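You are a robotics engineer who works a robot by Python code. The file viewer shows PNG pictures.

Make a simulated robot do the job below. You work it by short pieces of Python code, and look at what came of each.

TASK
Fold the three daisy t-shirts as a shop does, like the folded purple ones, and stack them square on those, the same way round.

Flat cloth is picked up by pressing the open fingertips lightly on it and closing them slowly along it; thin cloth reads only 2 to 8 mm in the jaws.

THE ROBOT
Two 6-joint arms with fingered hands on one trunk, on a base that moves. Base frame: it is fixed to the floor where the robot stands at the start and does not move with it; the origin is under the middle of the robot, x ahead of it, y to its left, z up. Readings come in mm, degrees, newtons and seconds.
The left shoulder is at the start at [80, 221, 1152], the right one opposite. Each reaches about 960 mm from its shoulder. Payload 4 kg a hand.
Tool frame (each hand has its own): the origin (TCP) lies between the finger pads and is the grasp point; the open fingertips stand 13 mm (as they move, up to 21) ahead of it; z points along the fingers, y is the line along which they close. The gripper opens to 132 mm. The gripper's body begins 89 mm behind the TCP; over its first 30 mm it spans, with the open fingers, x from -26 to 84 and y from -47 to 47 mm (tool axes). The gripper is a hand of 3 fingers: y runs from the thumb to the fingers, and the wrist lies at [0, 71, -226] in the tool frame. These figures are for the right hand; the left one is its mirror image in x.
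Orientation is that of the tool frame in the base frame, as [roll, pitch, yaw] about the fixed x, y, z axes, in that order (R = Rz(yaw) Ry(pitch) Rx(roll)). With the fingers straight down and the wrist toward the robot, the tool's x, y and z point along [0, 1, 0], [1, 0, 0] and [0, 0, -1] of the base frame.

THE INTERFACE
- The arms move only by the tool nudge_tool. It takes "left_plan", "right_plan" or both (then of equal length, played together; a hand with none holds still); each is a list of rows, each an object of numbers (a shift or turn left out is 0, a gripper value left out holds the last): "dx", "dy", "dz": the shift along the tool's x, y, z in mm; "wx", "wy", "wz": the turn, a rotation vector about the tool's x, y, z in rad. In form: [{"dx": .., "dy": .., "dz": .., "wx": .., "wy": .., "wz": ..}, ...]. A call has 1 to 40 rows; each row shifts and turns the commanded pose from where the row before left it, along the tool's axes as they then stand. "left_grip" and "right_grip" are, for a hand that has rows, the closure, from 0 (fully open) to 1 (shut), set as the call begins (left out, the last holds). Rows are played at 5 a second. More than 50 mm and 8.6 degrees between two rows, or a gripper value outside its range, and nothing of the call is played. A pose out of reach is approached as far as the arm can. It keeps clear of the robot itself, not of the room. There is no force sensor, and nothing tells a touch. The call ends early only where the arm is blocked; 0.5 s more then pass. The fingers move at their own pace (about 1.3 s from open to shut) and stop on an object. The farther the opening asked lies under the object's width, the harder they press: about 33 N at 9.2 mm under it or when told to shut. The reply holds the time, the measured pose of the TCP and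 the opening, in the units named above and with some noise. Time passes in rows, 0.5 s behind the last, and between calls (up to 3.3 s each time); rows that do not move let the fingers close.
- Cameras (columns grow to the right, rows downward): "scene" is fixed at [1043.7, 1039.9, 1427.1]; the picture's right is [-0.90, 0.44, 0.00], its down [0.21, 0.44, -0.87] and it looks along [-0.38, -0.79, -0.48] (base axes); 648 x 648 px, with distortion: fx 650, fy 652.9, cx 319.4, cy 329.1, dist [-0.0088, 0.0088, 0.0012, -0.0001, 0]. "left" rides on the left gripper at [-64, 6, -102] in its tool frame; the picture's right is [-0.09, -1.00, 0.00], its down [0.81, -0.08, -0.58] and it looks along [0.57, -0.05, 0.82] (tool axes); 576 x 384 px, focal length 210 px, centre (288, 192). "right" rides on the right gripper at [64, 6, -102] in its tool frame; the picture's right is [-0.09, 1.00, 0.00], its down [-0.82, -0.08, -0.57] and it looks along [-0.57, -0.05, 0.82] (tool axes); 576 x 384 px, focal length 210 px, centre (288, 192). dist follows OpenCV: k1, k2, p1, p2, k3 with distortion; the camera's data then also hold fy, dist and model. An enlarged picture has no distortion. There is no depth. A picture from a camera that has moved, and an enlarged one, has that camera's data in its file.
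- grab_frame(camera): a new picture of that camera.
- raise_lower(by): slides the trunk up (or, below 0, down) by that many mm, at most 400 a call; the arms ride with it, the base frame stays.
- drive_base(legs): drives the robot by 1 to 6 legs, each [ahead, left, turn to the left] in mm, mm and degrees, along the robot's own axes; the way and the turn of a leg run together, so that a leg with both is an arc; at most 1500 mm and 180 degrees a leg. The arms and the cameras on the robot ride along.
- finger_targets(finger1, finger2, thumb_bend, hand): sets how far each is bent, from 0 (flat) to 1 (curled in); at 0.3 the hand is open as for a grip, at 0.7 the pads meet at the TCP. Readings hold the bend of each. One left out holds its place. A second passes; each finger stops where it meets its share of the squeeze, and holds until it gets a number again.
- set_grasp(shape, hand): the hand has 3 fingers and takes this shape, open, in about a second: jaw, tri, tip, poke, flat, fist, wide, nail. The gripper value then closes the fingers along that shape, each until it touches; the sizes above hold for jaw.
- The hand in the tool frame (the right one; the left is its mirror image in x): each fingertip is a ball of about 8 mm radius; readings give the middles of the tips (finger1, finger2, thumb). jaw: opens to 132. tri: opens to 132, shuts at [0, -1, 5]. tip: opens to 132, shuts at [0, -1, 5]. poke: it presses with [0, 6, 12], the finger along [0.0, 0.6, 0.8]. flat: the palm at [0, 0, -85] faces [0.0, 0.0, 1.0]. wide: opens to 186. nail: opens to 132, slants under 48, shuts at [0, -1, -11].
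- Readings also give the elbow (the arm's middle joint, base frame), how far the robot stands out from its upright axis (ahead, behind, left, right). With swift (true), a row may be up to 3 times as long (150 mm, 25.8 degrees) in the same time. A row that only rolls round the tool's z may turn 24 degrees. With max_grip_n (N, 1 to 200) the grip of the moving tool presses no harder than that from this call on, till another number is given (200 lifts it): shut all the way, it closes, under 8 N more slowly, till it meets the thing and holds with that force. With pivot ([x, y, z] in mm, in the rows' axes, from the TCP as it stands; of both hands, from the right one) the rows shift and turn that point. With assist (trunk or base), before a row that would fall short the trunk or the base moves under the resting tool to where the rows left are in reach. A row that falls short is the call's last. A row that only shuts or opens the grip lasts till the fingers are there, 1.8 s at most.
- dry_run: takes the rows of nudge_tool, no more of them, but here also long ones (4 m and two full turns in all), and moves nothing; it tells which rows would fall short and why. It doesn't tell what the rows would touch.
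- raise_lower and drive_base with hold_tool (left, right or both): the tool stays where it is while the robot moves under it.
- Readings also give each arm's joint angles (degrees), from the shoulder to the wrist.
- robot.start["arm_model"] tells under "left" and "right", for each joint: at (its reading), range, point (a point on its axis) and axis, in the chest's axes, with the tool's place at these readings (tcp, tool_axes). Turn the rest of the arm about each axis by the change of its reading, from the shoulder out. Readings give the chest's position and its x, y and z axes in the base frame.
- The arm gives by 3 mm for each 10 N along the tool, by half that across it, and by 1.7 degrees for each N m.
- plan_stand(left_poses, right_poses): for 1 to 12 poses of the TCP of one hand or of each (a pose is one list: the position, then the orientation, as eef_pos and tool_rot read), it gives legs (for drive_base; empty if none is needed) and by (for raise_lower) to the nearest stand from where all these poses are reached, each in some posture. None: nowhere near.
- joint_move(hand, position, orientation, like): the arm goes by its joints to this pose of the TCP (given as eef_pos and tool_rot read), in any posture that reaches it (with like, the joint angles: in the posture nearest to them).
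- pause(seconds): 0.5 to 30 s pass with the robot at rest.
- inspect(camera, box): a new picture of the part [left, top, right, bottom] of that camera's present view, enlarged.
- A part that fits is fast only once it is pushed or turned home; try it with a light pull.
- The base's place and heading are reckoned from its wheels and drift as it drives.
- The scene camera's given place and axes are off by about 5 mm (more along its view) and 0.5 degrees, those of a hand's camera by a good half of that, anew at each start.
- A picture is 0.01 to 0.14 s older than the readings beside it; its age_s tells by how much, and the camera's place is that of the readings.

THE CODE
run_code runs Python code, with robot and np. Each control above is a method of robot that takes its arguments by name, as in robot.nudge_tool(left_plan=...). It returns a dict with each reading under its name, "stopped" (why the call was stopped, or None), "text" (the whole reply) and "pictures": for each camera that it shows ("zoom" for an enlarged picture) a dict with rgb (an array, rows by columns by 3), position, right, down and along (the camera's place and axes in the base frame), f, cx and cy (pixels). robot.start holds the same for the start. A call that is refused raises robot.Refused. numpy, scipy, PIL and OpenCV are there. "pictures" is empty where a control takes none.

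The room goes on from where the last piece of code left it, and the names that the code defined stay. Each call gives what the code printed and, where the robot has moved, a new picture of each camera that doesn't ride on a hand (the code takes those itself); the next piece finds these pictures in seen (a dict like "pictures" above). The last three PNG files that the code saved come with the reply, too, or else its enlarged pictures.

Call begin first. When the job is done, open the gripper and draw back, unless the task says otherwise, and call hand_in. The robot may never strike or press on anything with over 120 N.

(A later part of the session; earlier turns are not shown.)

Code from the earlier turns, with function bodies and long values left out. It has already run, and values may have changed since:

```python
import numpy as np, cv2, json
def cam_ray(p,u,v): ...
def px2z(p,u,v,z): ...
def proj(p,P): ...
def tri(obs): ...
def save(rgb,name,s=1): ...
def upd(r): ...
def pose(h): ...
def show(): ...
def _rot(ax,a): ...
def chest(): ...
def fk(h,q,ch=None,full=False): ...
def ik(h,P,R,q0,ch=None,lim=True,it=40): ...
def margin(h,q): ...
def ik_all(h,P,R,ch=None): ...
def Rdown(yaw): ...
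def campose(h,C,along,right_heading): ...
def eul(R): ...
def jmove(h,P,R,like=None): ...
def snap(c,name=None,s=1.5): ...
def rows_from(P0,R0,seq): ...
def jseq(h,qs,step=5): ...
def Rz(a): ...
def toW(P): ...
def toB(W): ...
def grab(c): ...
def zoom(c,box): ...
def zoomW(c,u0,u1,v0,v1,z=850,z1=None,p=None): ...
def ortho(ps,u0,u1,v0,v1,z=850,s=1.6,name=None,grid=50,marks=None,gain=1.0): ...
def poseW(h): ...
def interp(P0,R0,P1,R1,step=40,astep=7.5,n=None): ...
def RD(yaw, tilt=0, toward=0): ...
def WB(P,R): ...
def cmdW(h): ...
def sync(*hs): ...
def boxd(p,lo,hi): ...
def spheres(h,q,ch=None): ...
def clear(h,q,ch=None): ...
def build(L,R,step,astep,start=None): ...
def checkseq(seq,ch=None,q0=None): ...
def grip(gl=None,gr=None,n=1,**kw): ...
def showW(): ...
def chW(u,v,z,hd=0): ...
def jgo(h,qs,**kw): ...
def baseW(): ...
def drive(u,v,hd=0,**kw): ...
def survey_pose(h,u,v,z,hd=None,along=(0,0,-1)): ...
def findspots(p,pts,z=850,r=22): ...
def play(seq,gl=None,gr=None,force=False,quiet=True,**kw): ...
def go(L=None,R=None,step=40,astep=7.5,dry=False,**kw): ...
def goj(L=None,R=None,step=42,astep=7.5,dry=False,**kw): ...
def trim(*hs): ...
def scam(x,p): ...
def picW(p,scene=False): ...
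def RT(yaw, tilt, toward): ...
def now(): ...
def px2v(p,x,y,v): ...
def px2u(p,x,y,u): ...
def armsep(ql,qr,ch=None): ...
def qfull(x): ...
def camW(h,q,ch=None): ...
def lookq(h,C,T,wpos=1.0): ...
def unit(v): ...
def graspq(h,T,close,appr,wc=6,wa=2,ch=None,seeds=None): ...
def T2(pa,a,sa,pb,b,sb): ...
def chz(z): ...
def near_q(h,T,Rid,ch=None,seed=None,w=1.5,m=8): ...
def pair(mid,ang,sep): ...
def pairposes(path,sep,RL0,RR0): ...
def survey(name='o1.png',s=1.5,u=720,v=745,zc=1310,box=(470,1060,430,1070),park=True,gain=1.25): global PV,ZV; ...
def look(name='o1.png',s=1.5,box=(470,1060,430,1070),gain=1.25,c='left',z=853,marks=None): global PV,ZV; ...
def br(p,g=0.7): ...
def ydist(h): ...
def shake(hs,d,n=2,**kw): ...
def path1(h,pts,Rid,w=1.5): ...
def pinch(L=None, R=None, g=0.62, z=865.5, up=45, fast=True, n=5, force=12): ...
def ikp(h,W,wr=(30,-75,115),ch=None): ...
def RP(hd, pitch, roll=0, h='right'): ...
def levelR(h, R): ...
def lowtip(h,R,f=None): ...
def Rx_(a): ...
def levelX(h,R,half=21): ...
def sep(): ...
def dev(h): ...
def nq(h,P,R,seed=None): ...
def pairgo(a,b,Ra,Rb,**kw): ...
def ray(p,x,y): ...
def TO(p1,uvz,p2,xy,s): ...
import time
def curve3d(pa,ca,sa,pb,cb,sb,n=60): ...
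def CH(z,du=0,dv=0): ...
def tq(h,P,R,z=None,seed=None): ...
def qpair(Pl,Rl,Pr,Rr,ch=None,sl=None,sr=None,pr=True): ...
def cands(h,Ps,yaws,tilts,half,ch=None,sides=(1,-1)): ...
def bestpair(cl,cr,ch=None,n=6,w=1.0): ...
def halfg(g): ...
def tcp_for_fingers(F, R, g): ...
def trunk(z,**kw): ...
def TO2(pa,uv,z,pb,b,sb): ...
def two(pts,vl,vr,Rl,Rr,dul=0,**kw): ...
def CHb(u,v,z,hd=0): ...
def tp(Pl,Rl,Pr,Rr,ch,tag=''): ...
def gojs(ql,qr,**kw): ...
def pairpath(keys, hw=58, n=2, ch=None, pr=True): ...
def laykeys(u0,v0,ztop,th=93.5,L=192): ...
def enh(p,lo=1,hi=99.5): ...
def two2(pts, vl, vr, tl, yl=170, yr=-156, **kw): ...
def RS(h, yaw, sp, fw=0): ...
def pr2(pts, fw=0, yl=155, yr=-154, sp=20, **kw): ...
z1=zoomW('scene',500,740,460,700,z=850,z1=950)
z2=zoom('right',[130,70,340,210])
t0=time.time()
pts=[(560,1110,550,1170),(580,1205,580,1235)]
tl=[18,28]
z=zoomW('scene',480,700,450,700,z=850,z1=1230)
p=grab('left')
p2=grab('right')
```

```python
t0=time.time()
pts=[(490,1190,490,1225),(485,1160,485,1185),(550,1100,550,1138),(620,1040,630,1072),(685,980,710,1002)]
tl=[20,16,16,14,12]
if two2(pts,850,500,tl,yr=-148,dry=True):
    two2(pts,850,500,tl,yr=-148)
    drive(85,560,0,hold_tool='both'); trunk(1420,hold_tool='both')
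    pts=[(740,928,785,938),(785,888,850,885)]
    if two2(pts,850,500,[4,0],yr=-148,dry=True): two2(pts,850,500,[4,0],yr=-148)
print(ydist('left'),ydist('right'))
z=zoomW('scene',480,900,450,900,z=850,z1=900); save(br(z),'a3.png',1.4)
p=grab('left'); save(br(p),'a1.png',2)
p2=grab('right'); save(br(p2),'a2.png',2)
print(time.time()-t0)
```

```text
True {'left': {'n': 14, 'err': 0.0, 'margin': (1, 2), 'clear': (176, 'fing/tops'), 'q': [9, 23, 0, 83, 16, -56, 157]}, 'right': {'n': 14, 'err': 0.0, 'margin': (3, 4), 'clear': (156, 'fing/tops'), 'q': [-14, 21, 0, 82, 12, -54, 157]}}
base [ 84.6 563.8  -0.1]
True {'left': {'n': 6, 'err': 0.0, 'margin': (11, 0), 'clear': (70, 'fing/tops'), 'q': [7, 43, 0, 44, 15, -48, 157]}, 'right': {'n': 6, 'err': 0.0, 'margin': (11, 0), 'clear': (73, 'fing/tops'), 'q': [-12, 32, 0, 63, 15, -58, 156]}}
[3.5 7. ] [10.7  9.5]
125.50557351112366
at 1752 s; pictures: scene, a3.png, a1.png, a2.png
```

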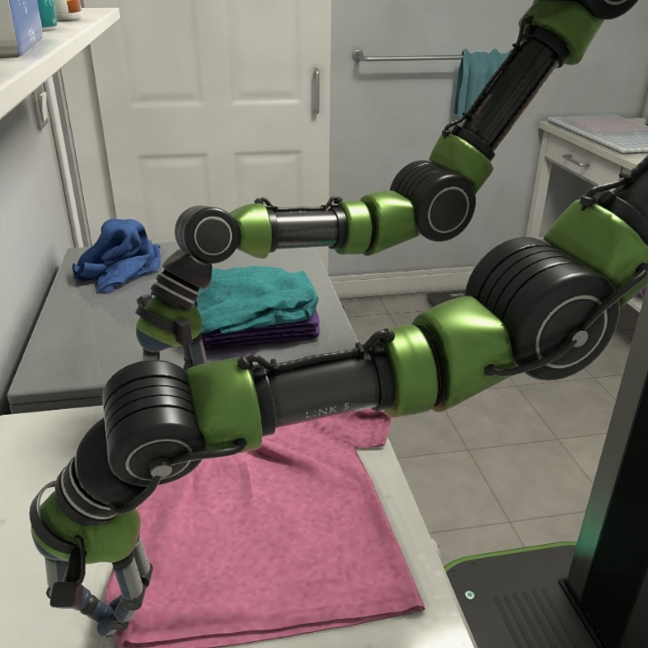

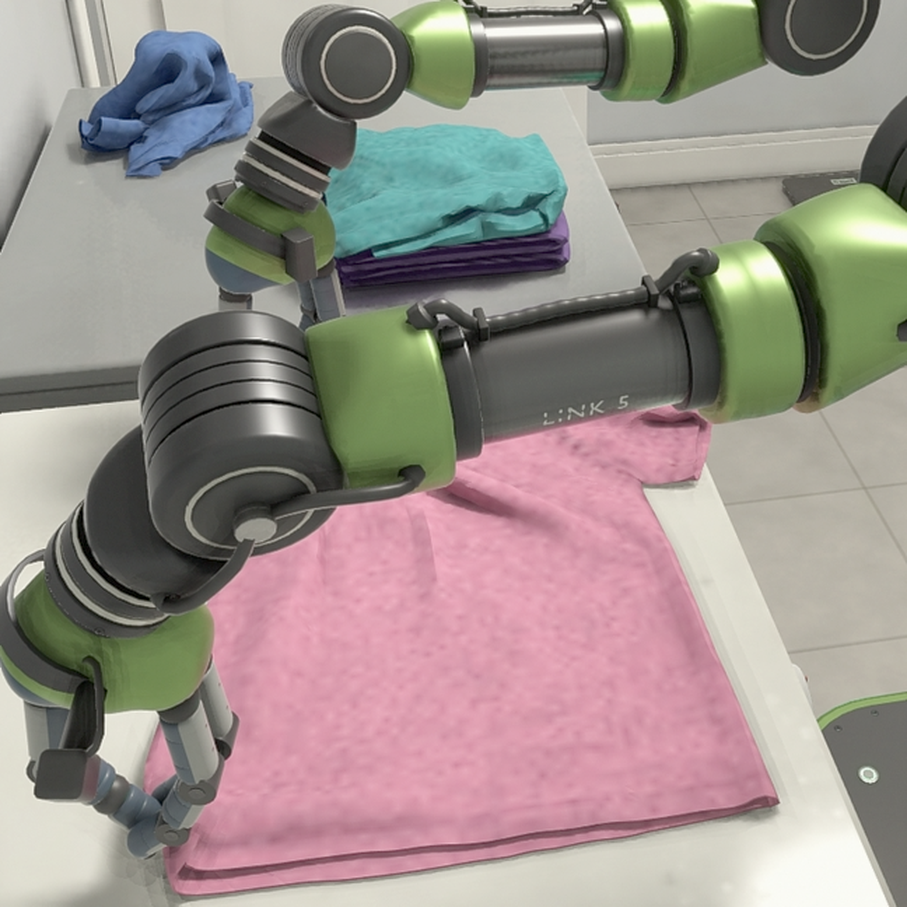

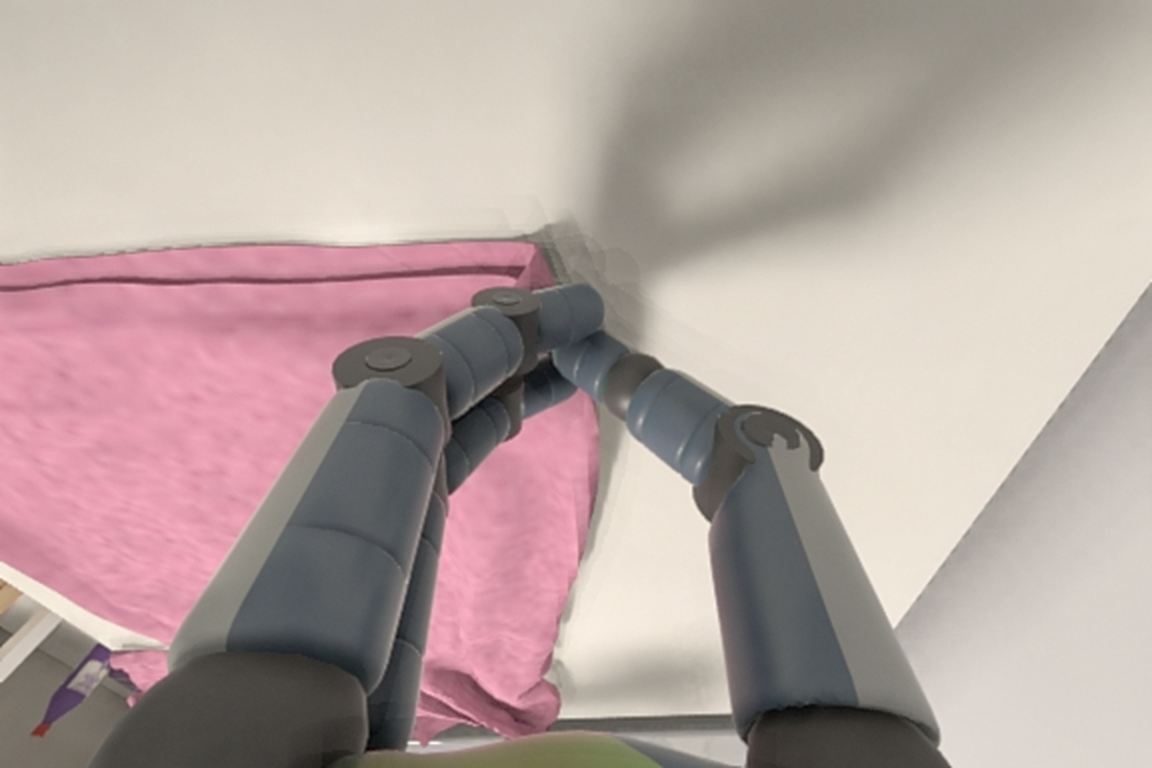

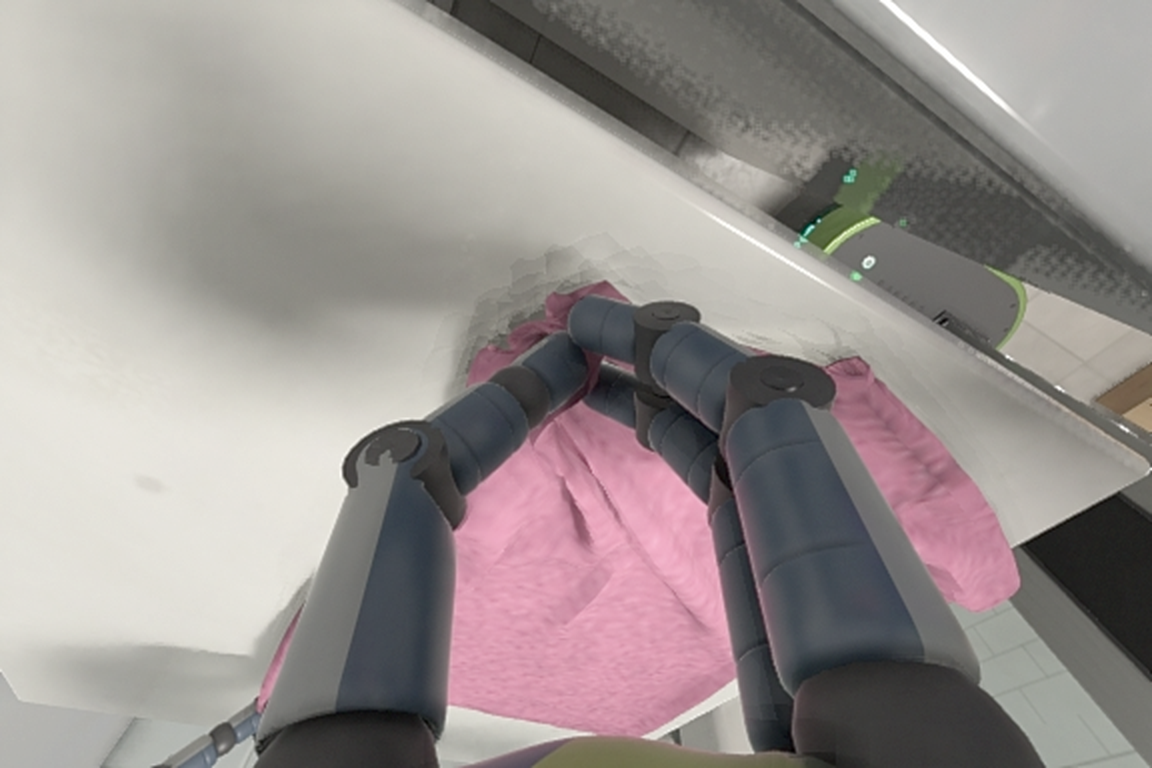

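```python
t0=time.time()
grip(gl=0.74,gr=0.74,n=3)
two2([(785,935,845,935),(720,1000,760,1010)],850,490,[0,6],yr=-148)
drive(30,560,0); trunk(1490)
def topview(u=680,v=720,z=1200,box=(460,920,420,940),s=1.9,zz=860):
    ql=near_q('left',[u,v,z],RD(100,35,0)); qr=near_q('right',[580,360,1060],RD(-120,15,20))
    gojs(ql[0],qr[0],gl=0.0,gr=0.72)
    look('o1.png',s,box,z=zz)
topview()
z=zoomW('scene',480,900,450,900,z=850,z1=900); save(br(z),'a3.png',1.4)
print(time.time()-t0)
```

```text
base [ 29.  560.7  -0.1]
sep (244, 'hand/hand')
41.62313461303711
at 1762 s; pictures: scene, o1.png, a3.png
```

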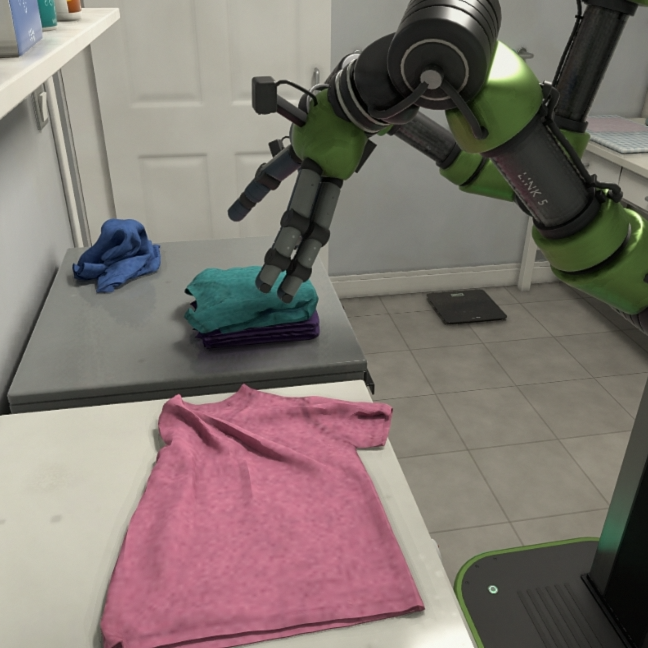

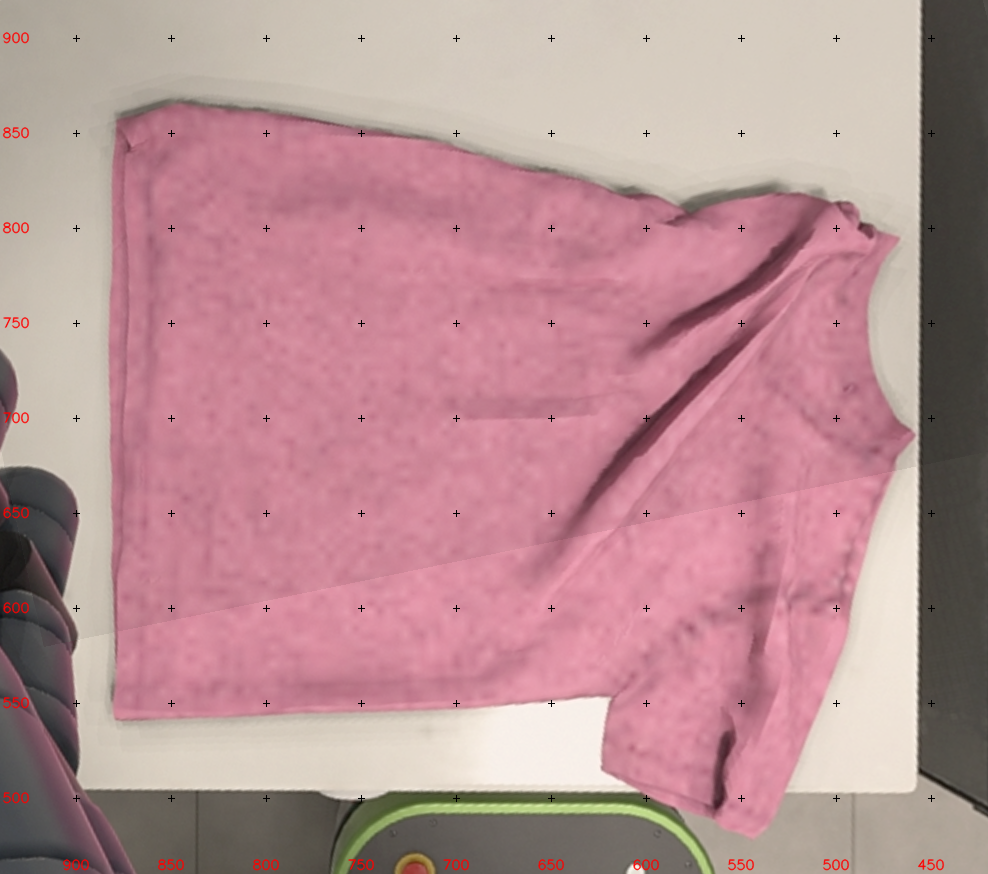

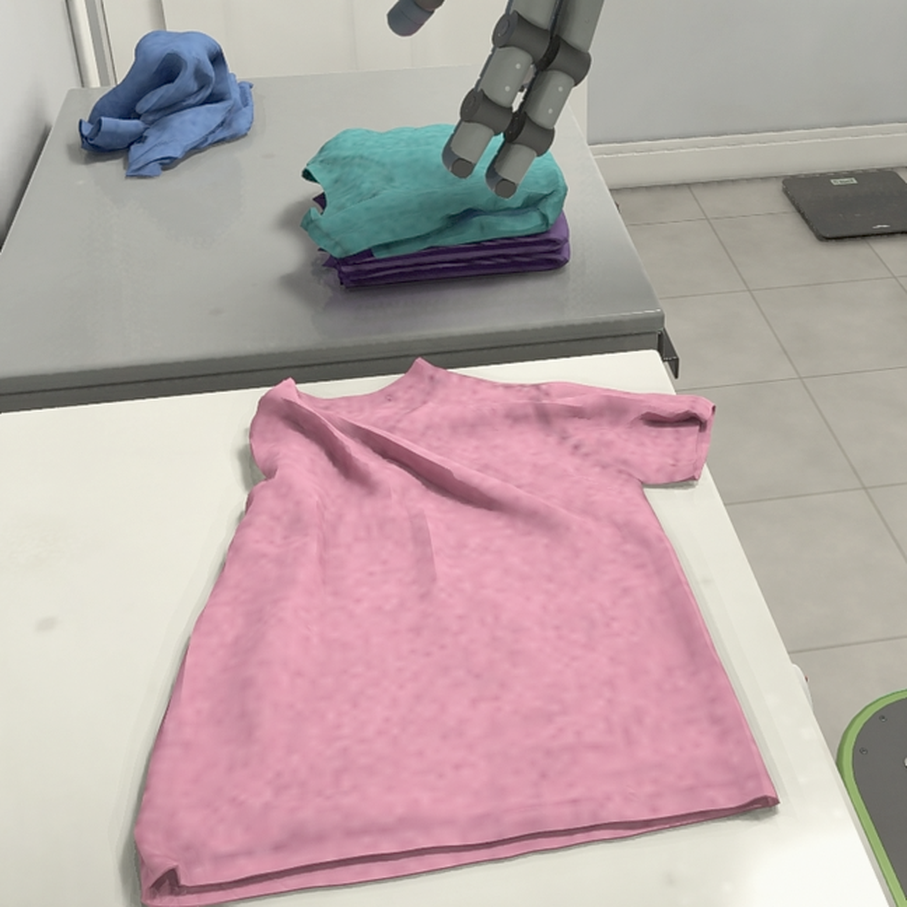

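```python
t0=time.time()
trunk(1460)
ql=near_q('left',[623,850,940],RD(172)); qr=near_q('right',[660,508,940],RD(-160))
print(ql[3],qr[3])
gojs(ql[0],qr[0],gl=0.75,gr=0.75)
pinch(L=(622,850,RD(172),864),R=(659,508,RD(-158),864),g=0.75,up=35,force=20)
go(L=[([622,850,935],RD(172))],R=[([655,508,935],RD(-156))])
print(ydist('left'),ydist('right'))
z=zoomW('scene',480,900,450,900,z=850,z1=900); save(br(z),'a3.png',1.4)
p=grab('left'); save(br(p),'a1.png',2)
p2=grab('right'); save(br(p2),'a2.png',2)
print(time.time()-t0)
```

```text
0.708614575066012 10.027448345716454
sep (234, 'hand/hand')
Traceback (most recent call last):
  File "code379", line 6, in <module>
    pinch(L=(622,850,RD(172),864),R=(659,508,RD(-158),864),g=0.75,up=35,force=20)
    ~~~~~^^^^^^^^^^^^^^^^^^^^^^^^^^^^^^^^^^^^^^^^^^^^^^^^^^^^^^^^^^^^^^^^^^^^^^^^
  File "code69", line 8, in pinch
    goj(**{k:([w[0],w[1],zz(w)+up],w[2]) for k,w in a.items()},step=48,astep=8.3,**gk)
    ~~~^^^^^^^^^^^^^^^^^^^^^^^^^^^^^^^^^^^^^^^^^^^^^^^^^^^^^^^^^^^^^^^^^^^^^^^^^^^^^^^
  File "code19", line 36, in goj
    if e>2e-3: raise RuntimeError('no ik %s %s'%(h,qb))
               ^^^^^^^^^^^^^^^^^^^^^^^^^^^^^^^^^^^^^^^^
RuntimeError: no ik right [-16.4  19.3   0.   77.8   4.3 -57.4 172. ]
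at 1765 s; pictures: scene
```

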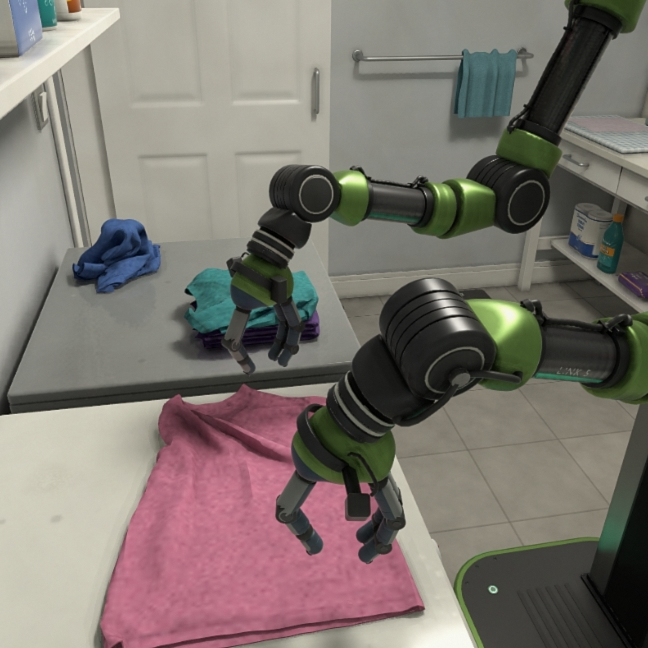

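```python
t0=time.time()
pinch(L=(622,850,RD(171),864),R=(659,514,RD(-151),864),g=0.75,up=35,force=20)
go(L=[([622,850,935],RD(171))],R=[([655,512,935],RD(-150))])
print(ydist('left'),ydist('right'))
z=zoomW('scene',480,900,450,900,z=850,z1=900); save(br(z),'a3.png',1.4)
p=grab('left'); save(br(p),'a1.png',2)
p2=grab('right'); save(br(p2),'a2.png',2)
print(time.time()-t0)
```

```text
left [621.9 849.5 866. ] [15.4 15.4] 0.0
right [658.3 516.  866. ] [17.6 20.6] 0.1
[12.4 14. ] [15.2 16.3]
66.47334384918213
at 1772 s; pictures: scene, a3.png, a1.png, a2.png
```

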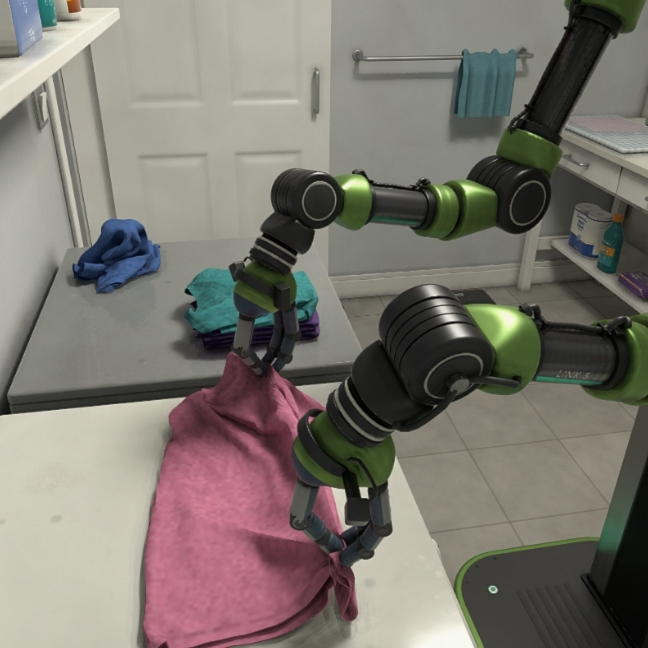

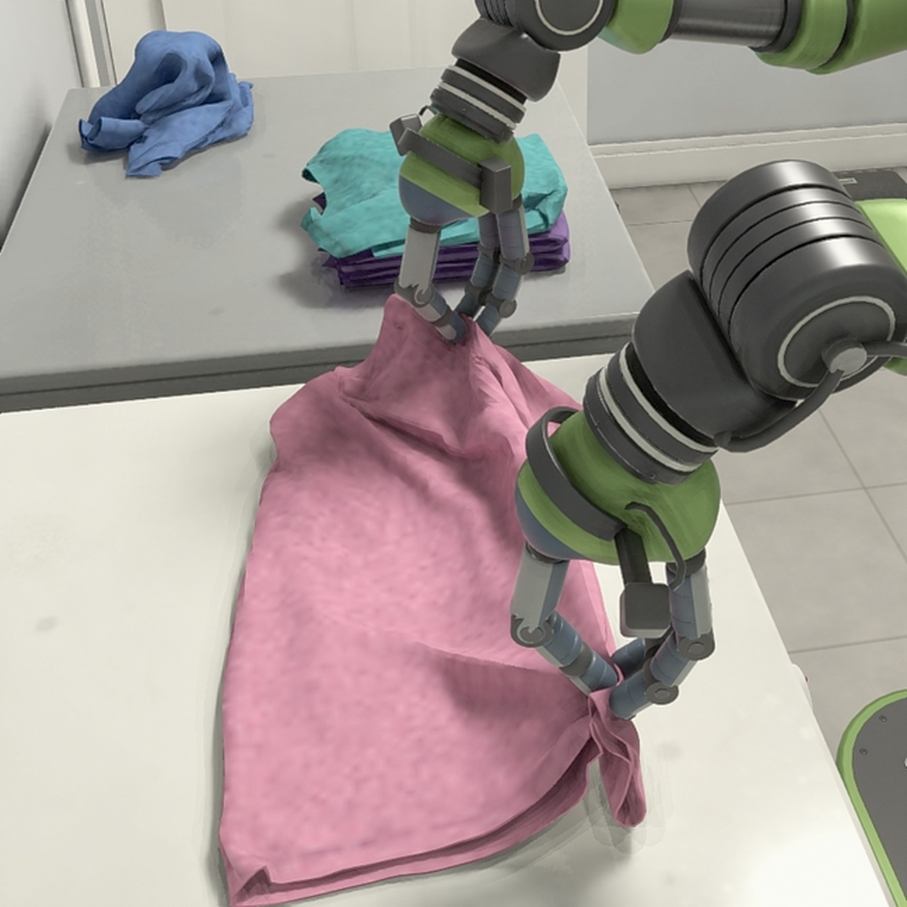

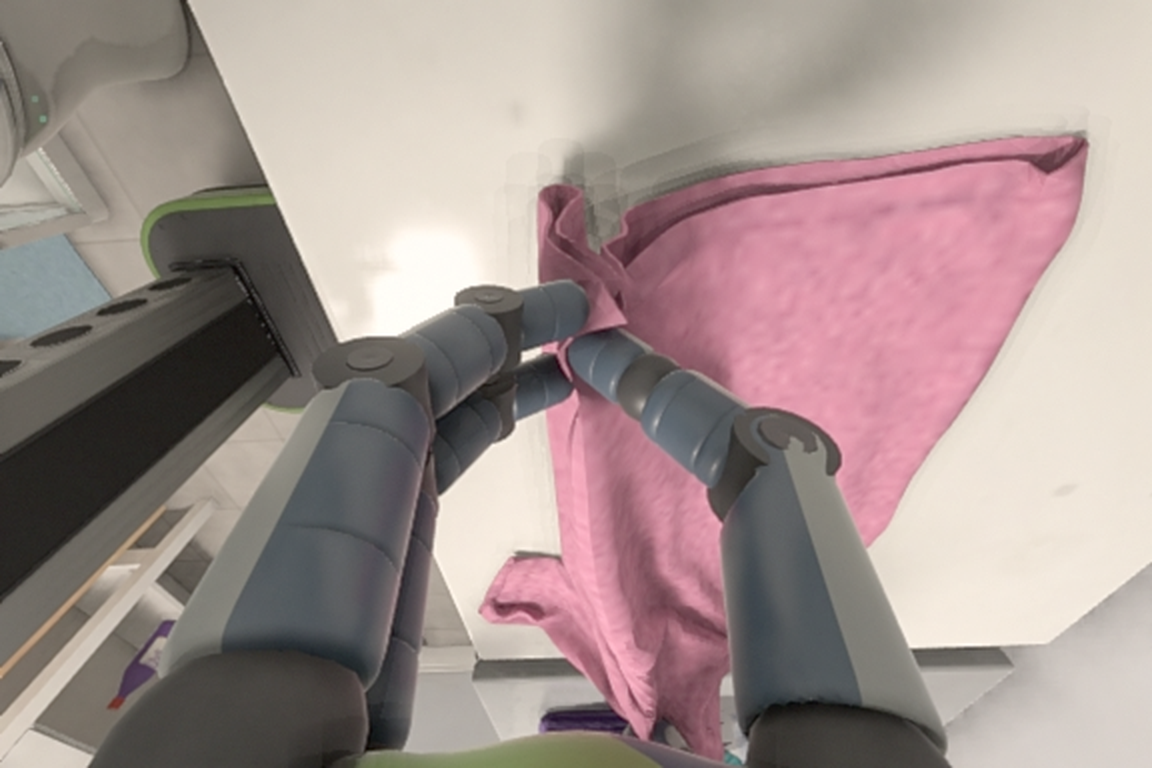

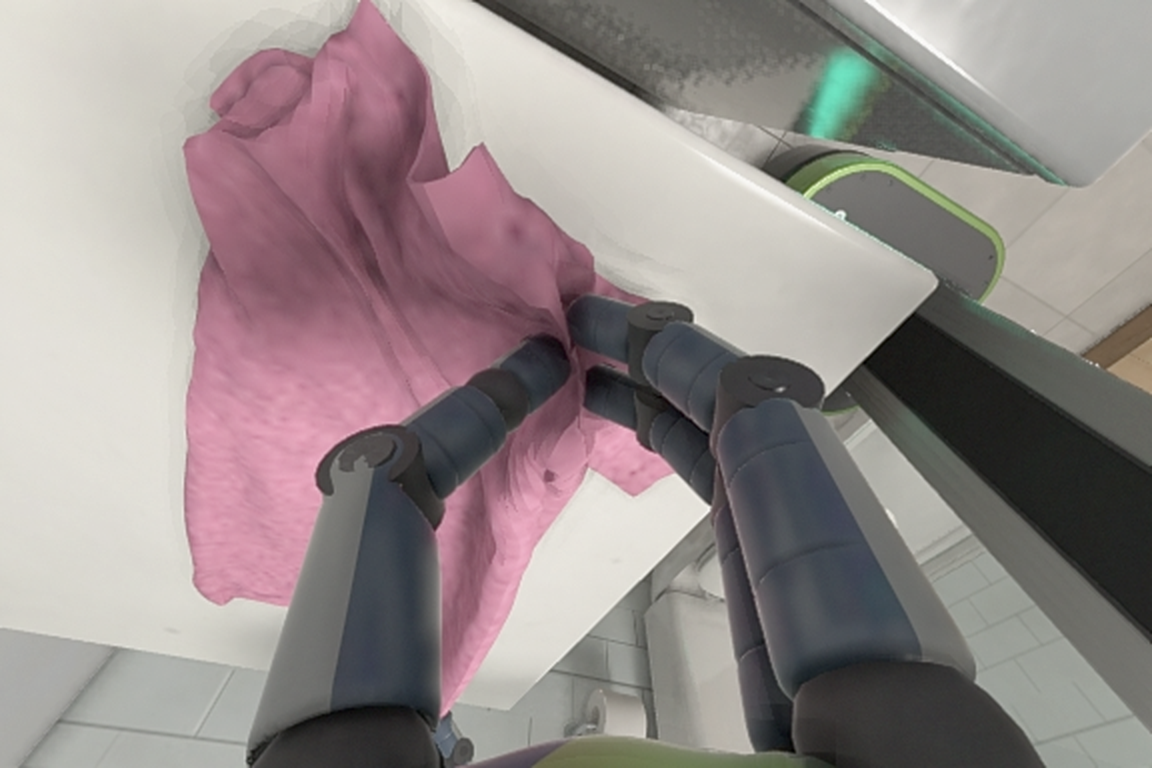

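```python
t0=time.time()
pts=[(655,1050,645,1050),(620,1190,620,1190)]
if two2(pts,852,508,[12,26],yr=-148,dry=True): two2(pts,852,508,[12,26],yr=-148)
trunk(1495); drive(-12,560,0)
showW()
print(ydist('left'),ydist('right'))
z=zoomW('scene',480,700,450,900,z=850,z1=1230); save(br(z),'a3.png',1.4)
p=grab('left'); save(br(p),'a1.png',2)
p2=grab('right'); save(br(p2),'a2.png',2)
print(time.time()-t0)
```

```text
True {'left': {'n': 7, 'err': 0.0, 'margin': (9, 6), 'clear': (155, 'fing/tops'), 'q': [14, 14, 0, 130, 19, -81, 163]}, 'right': {'n': 7, 'err': 0.0, 'margin': (8, 0), 'clear': (156, 'fing/tops'), 'q': [-20, 17, 0, 126, 2, -80, 164]}}
base [ -9.7 554.8  -0.2]
left [ 582.8  850.5 1220.7] cmd [ 582.8  850.5 1220.7] yaw 169 z [ 44.   0. -90.] gap 0.0 q [ 14.  14. 131.  19. -81. 163.]
right [ 582.3  508.7 1223.9] cmd [ 582.3  508.7 1223.9] yaw -145 z [ 44.   0. -90.] gap 0.1 q [-20.  17. 127.   2. -80. 163.]
t 1777.2 base [ -9.7 554.8] -0.2 chest z 1493.6
[12.4 14. ] [15.2 16. ]
111.14651799201965
at 1780 s; pictures: scene, a3.png, a1.png, a2.png
```

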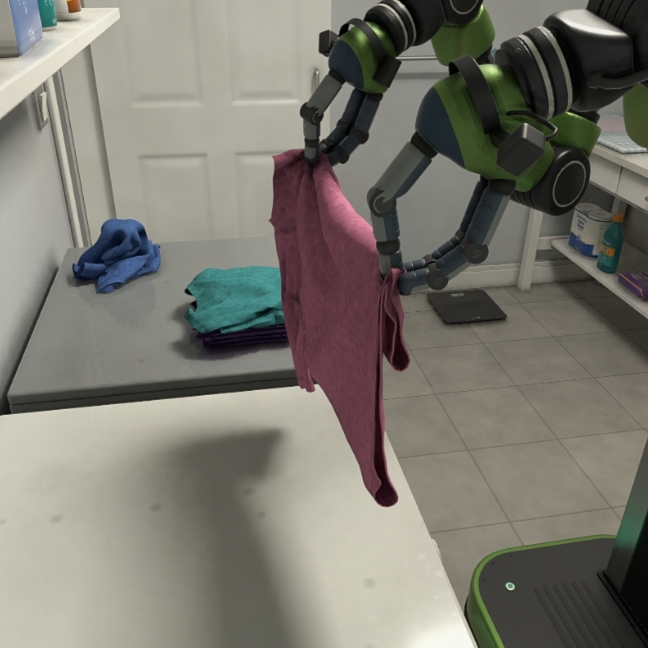

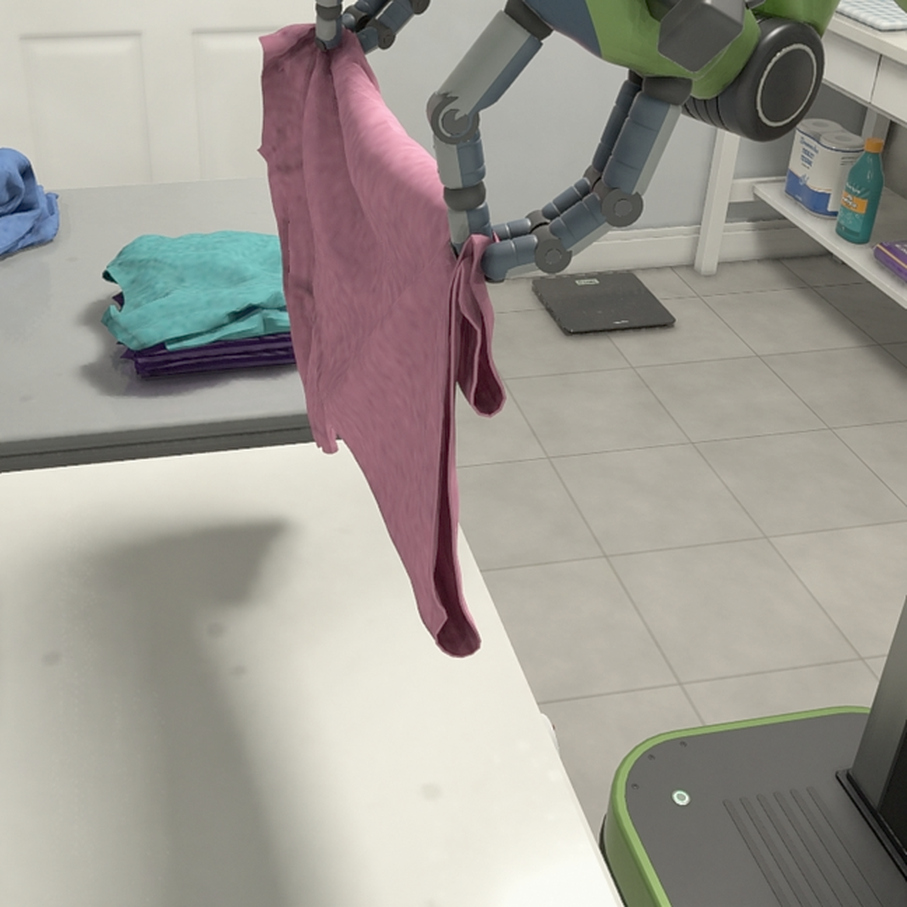

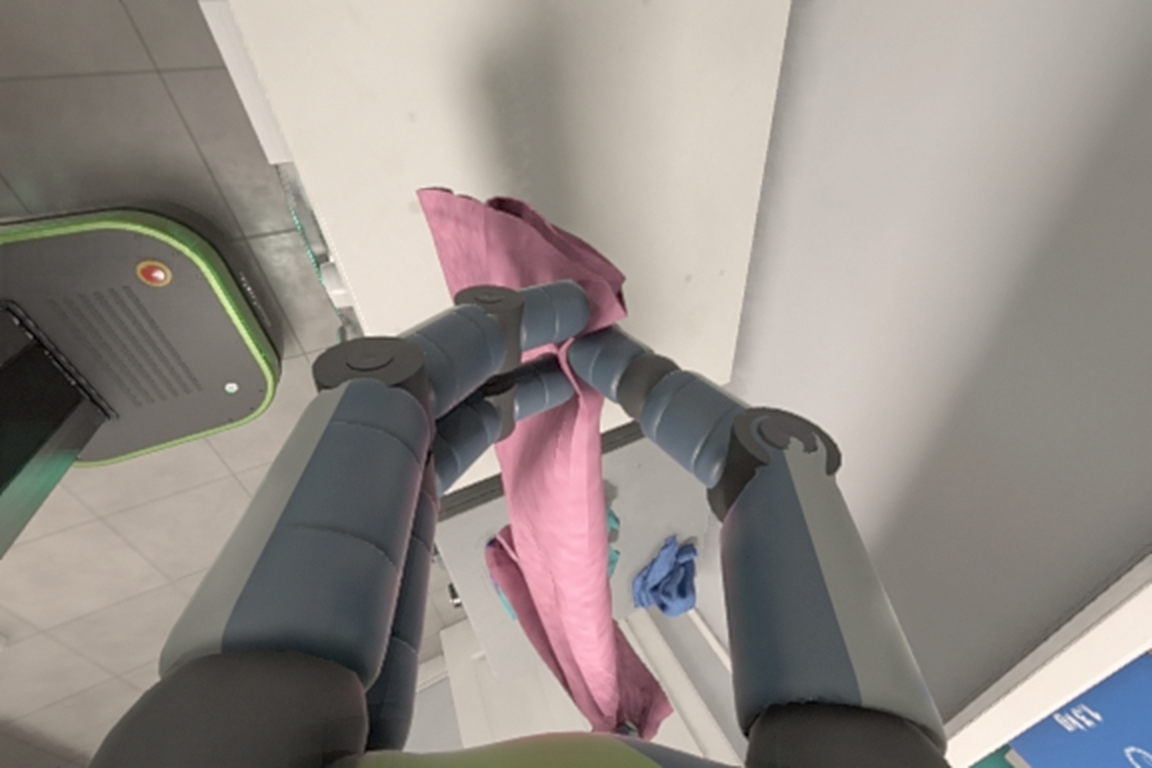

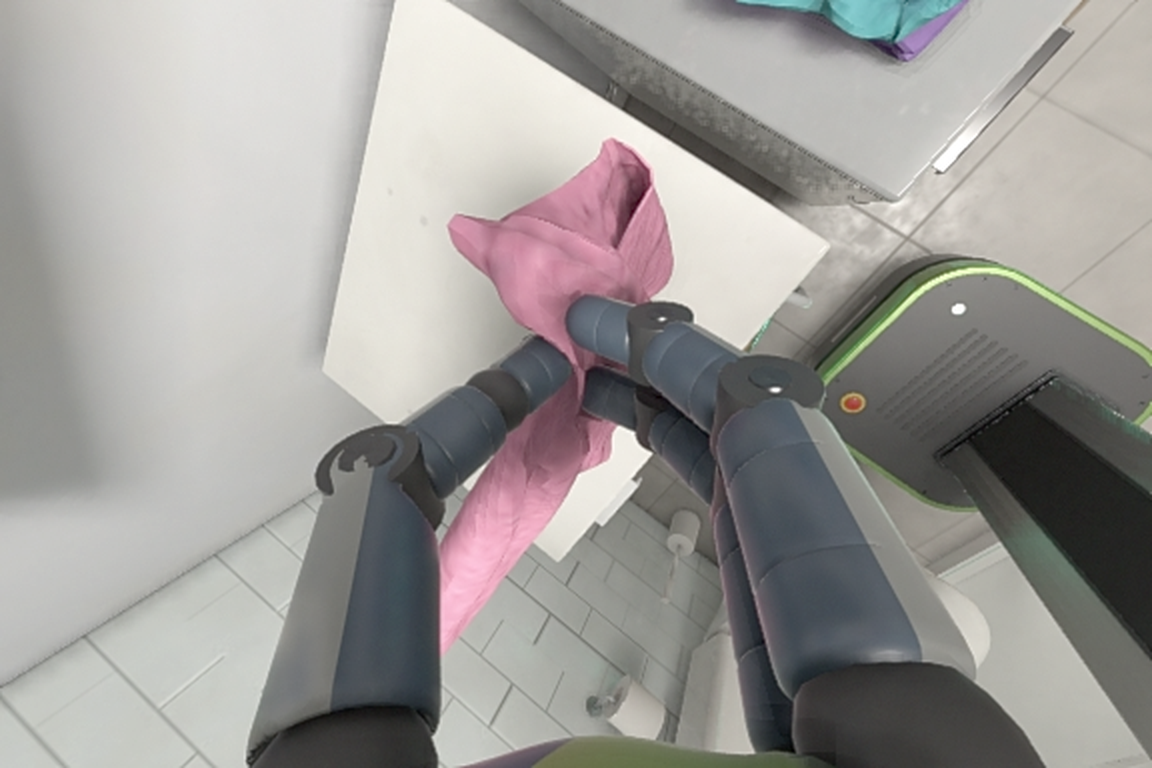

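```python
t0=time.time()
P=[(520,1195),(492,1168),(535,1122),(595,1068),(655,1027),(715,1016),(775,1016)]
pts=[(u,z,u,z) for u,z in P]
tl=[24,18,16,14,12,12,14]
if two2(pts,852,510,tl,yr=-148,dry=True): two2(pts,852,510,tl,yr=-148)
print(ydist('left'),ydist('right'))
z=zoomW('scene',480,850,450,900,z=850,z1=1030); save(br(z),'a3.png',1.4)
p=grab('left'); save(br(p),'a1.png',2)
p2=grab('right'); save(br(p2),'a2.png',2)
print(time.time()-t0)
```

```text
True {'left': {'n': 14, 'err': 0.0, 'margin': (8, 2), 'clear': (135, 'wrist/shelf'), 'q': [8, 34, 0, 64, 18, -47, 155]}, 'right': {'n': 14, 'err': 0.0, 'margin': (3, 2), 'clear': (126, 'wrist/shelf'), 'q': [-13, 38, 0, 58, 14, -45, 153]}}
[12.4 14. ] [15.2 15.9]
78.85110688209534
at 1784 s; pictures: scene, a3.png, a1.png, a2.png
```

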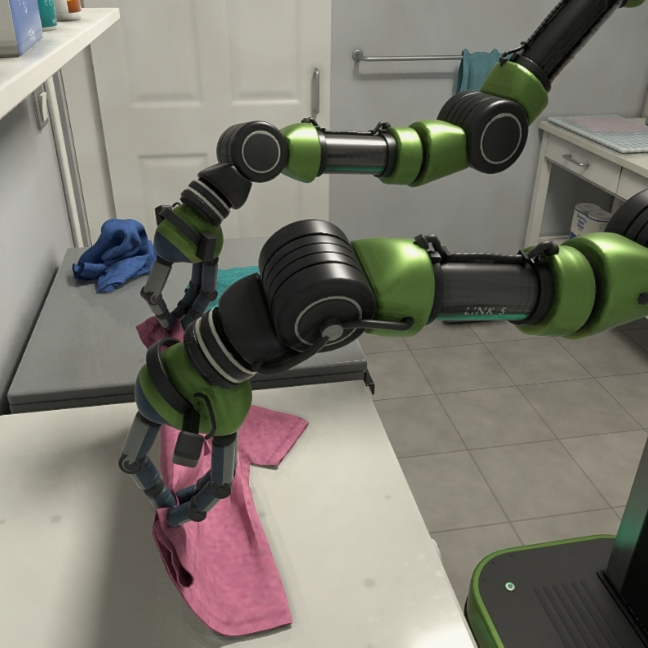

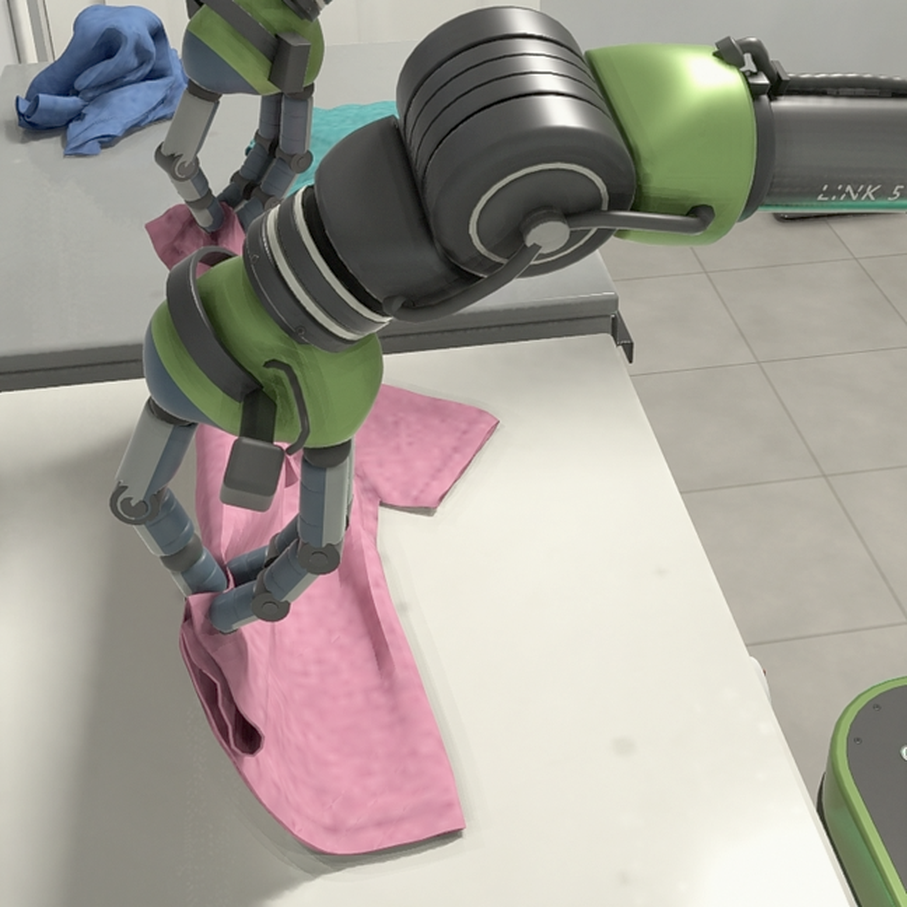

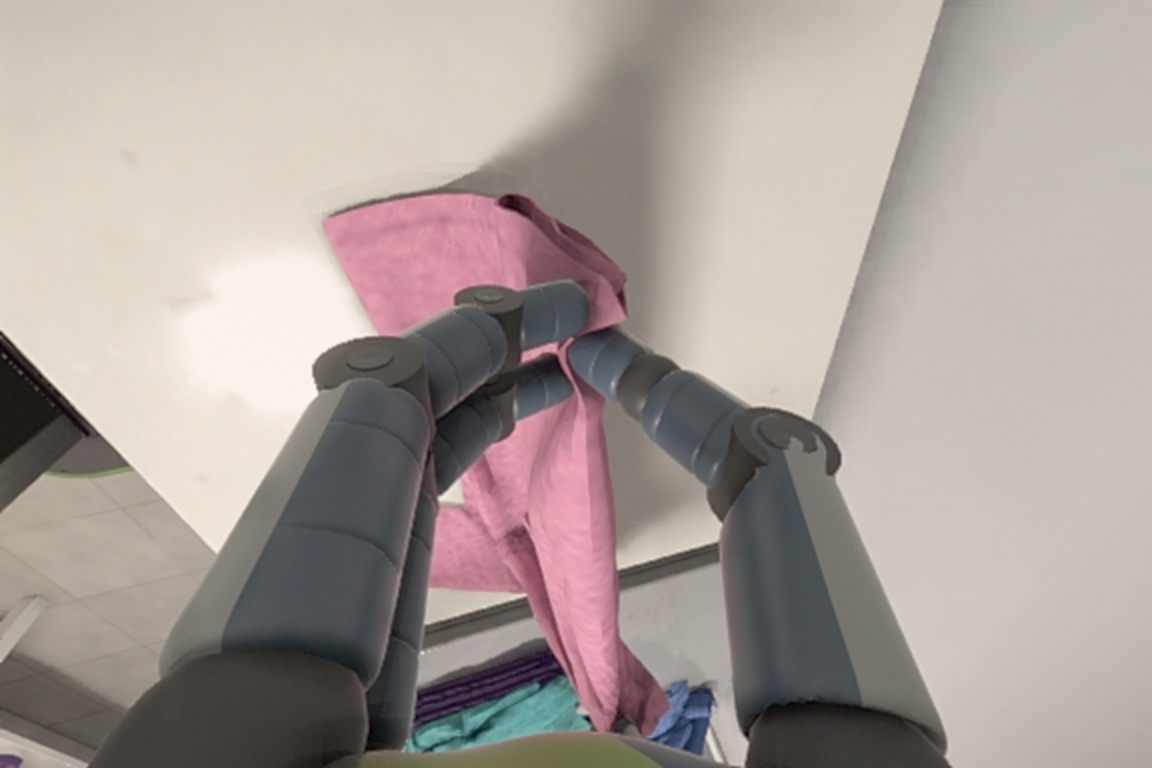

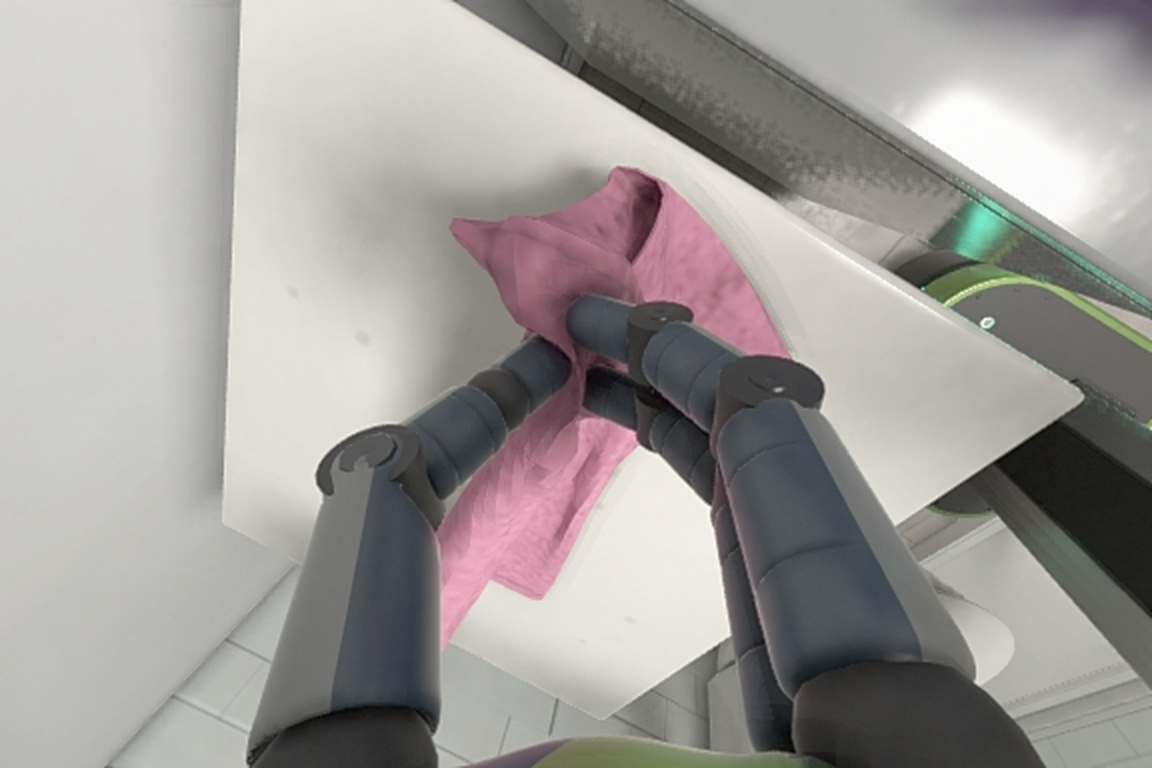

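```python
k=1.4
print('hem corner',np.round(px2z(p,323/2,220/2,855)),np.round(px2z(z,464/k,827/k,855)))
print('armpit',np.round(px2z(z,380/k,505/k,855)),np.round(px2z(p,464/2,504/2,855)))
print('cuff',np.round(px2z(z,499/k,421/k,856)),np.round(px2z(z,433/k,512/k,856)))
print('collar tip z870/890',np.round(px2z(p2,640/2,170/2,870)),np.round(px2z(p2,640/2,170/2,890)))
print('hem contact',np.round(px2z(z,330/k,853/k,857)))
showW()
```

```text
hem corner [675. 872. 855.] [670. 870. 855.]
armpit [690. 628. 855.] [694. 631. 855.]
cuff [600. 556. 856.] [657. 642. 856.]
collar tip z870/890 [792. 468. 870.] [791. 467. 890.]
hem contact [735. 875. 857.]
left [ 774.   852.7 1019.2] cmd [ 775.  852. 1016.] yaw 170 z [ 24.   0. -97.] gap 0.0 q [  8.  34.  66.  18. -48. 155.]
right [ 772.6  510.2 1016.5] cmd [ 775.  510. 1016.] yaw -147 z [ 24.  -0. -97.] gap 0.1 q [-13.  37.  60.  14. -46. 153.]
t 1783.5 base [ -9.7 554.8] -0.2 chest z 1493.6
at 1784 s; pictures: none, as the robot has not moved
```

```python
t0=time.time()
pts=[(792,1012,772,1016),(748,1000,728,1003),(700,967,680,970),(662,929,641,931),(636,903,614,903),(616,888,594,886)]
tl=[16,22,28,32,36,36]
if two2(pts,853,510,tl,yr=-148,dry=True): two2(pts,853,510,tl,yr=-148,step=30)
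print(ydist('left'),ydist('right'))
z=zoomW('scene',520,850,450,900,z=850,z1=930); save(br(z),'a3.png',1.4)
p=grab('left'); save(br(p),'a1.png',2)
p2=grab('right'); save(br(p2),'a2.png',2)
print(time.time()-t0)
```

```text
True {'left': {'n': 9, 'err': 0.0, 'margin': (18, 0), 'clear': (33, 'fing/tops'), 'q': [14, -4, 0, 85, 73, -21, 97]}, 'right': {'n': 9, 'err': 0.1, 'margin': (15, 8), 'clear': (39, 'fing/tops'), 'q': [-20, 3, 0, 79, 4, -9, 157]}}
[12.4 12.5] [15.2 15.9]
79.48794960975647
at 1788 s; pictures: scene, a3.png, a1.png, a2.png
```

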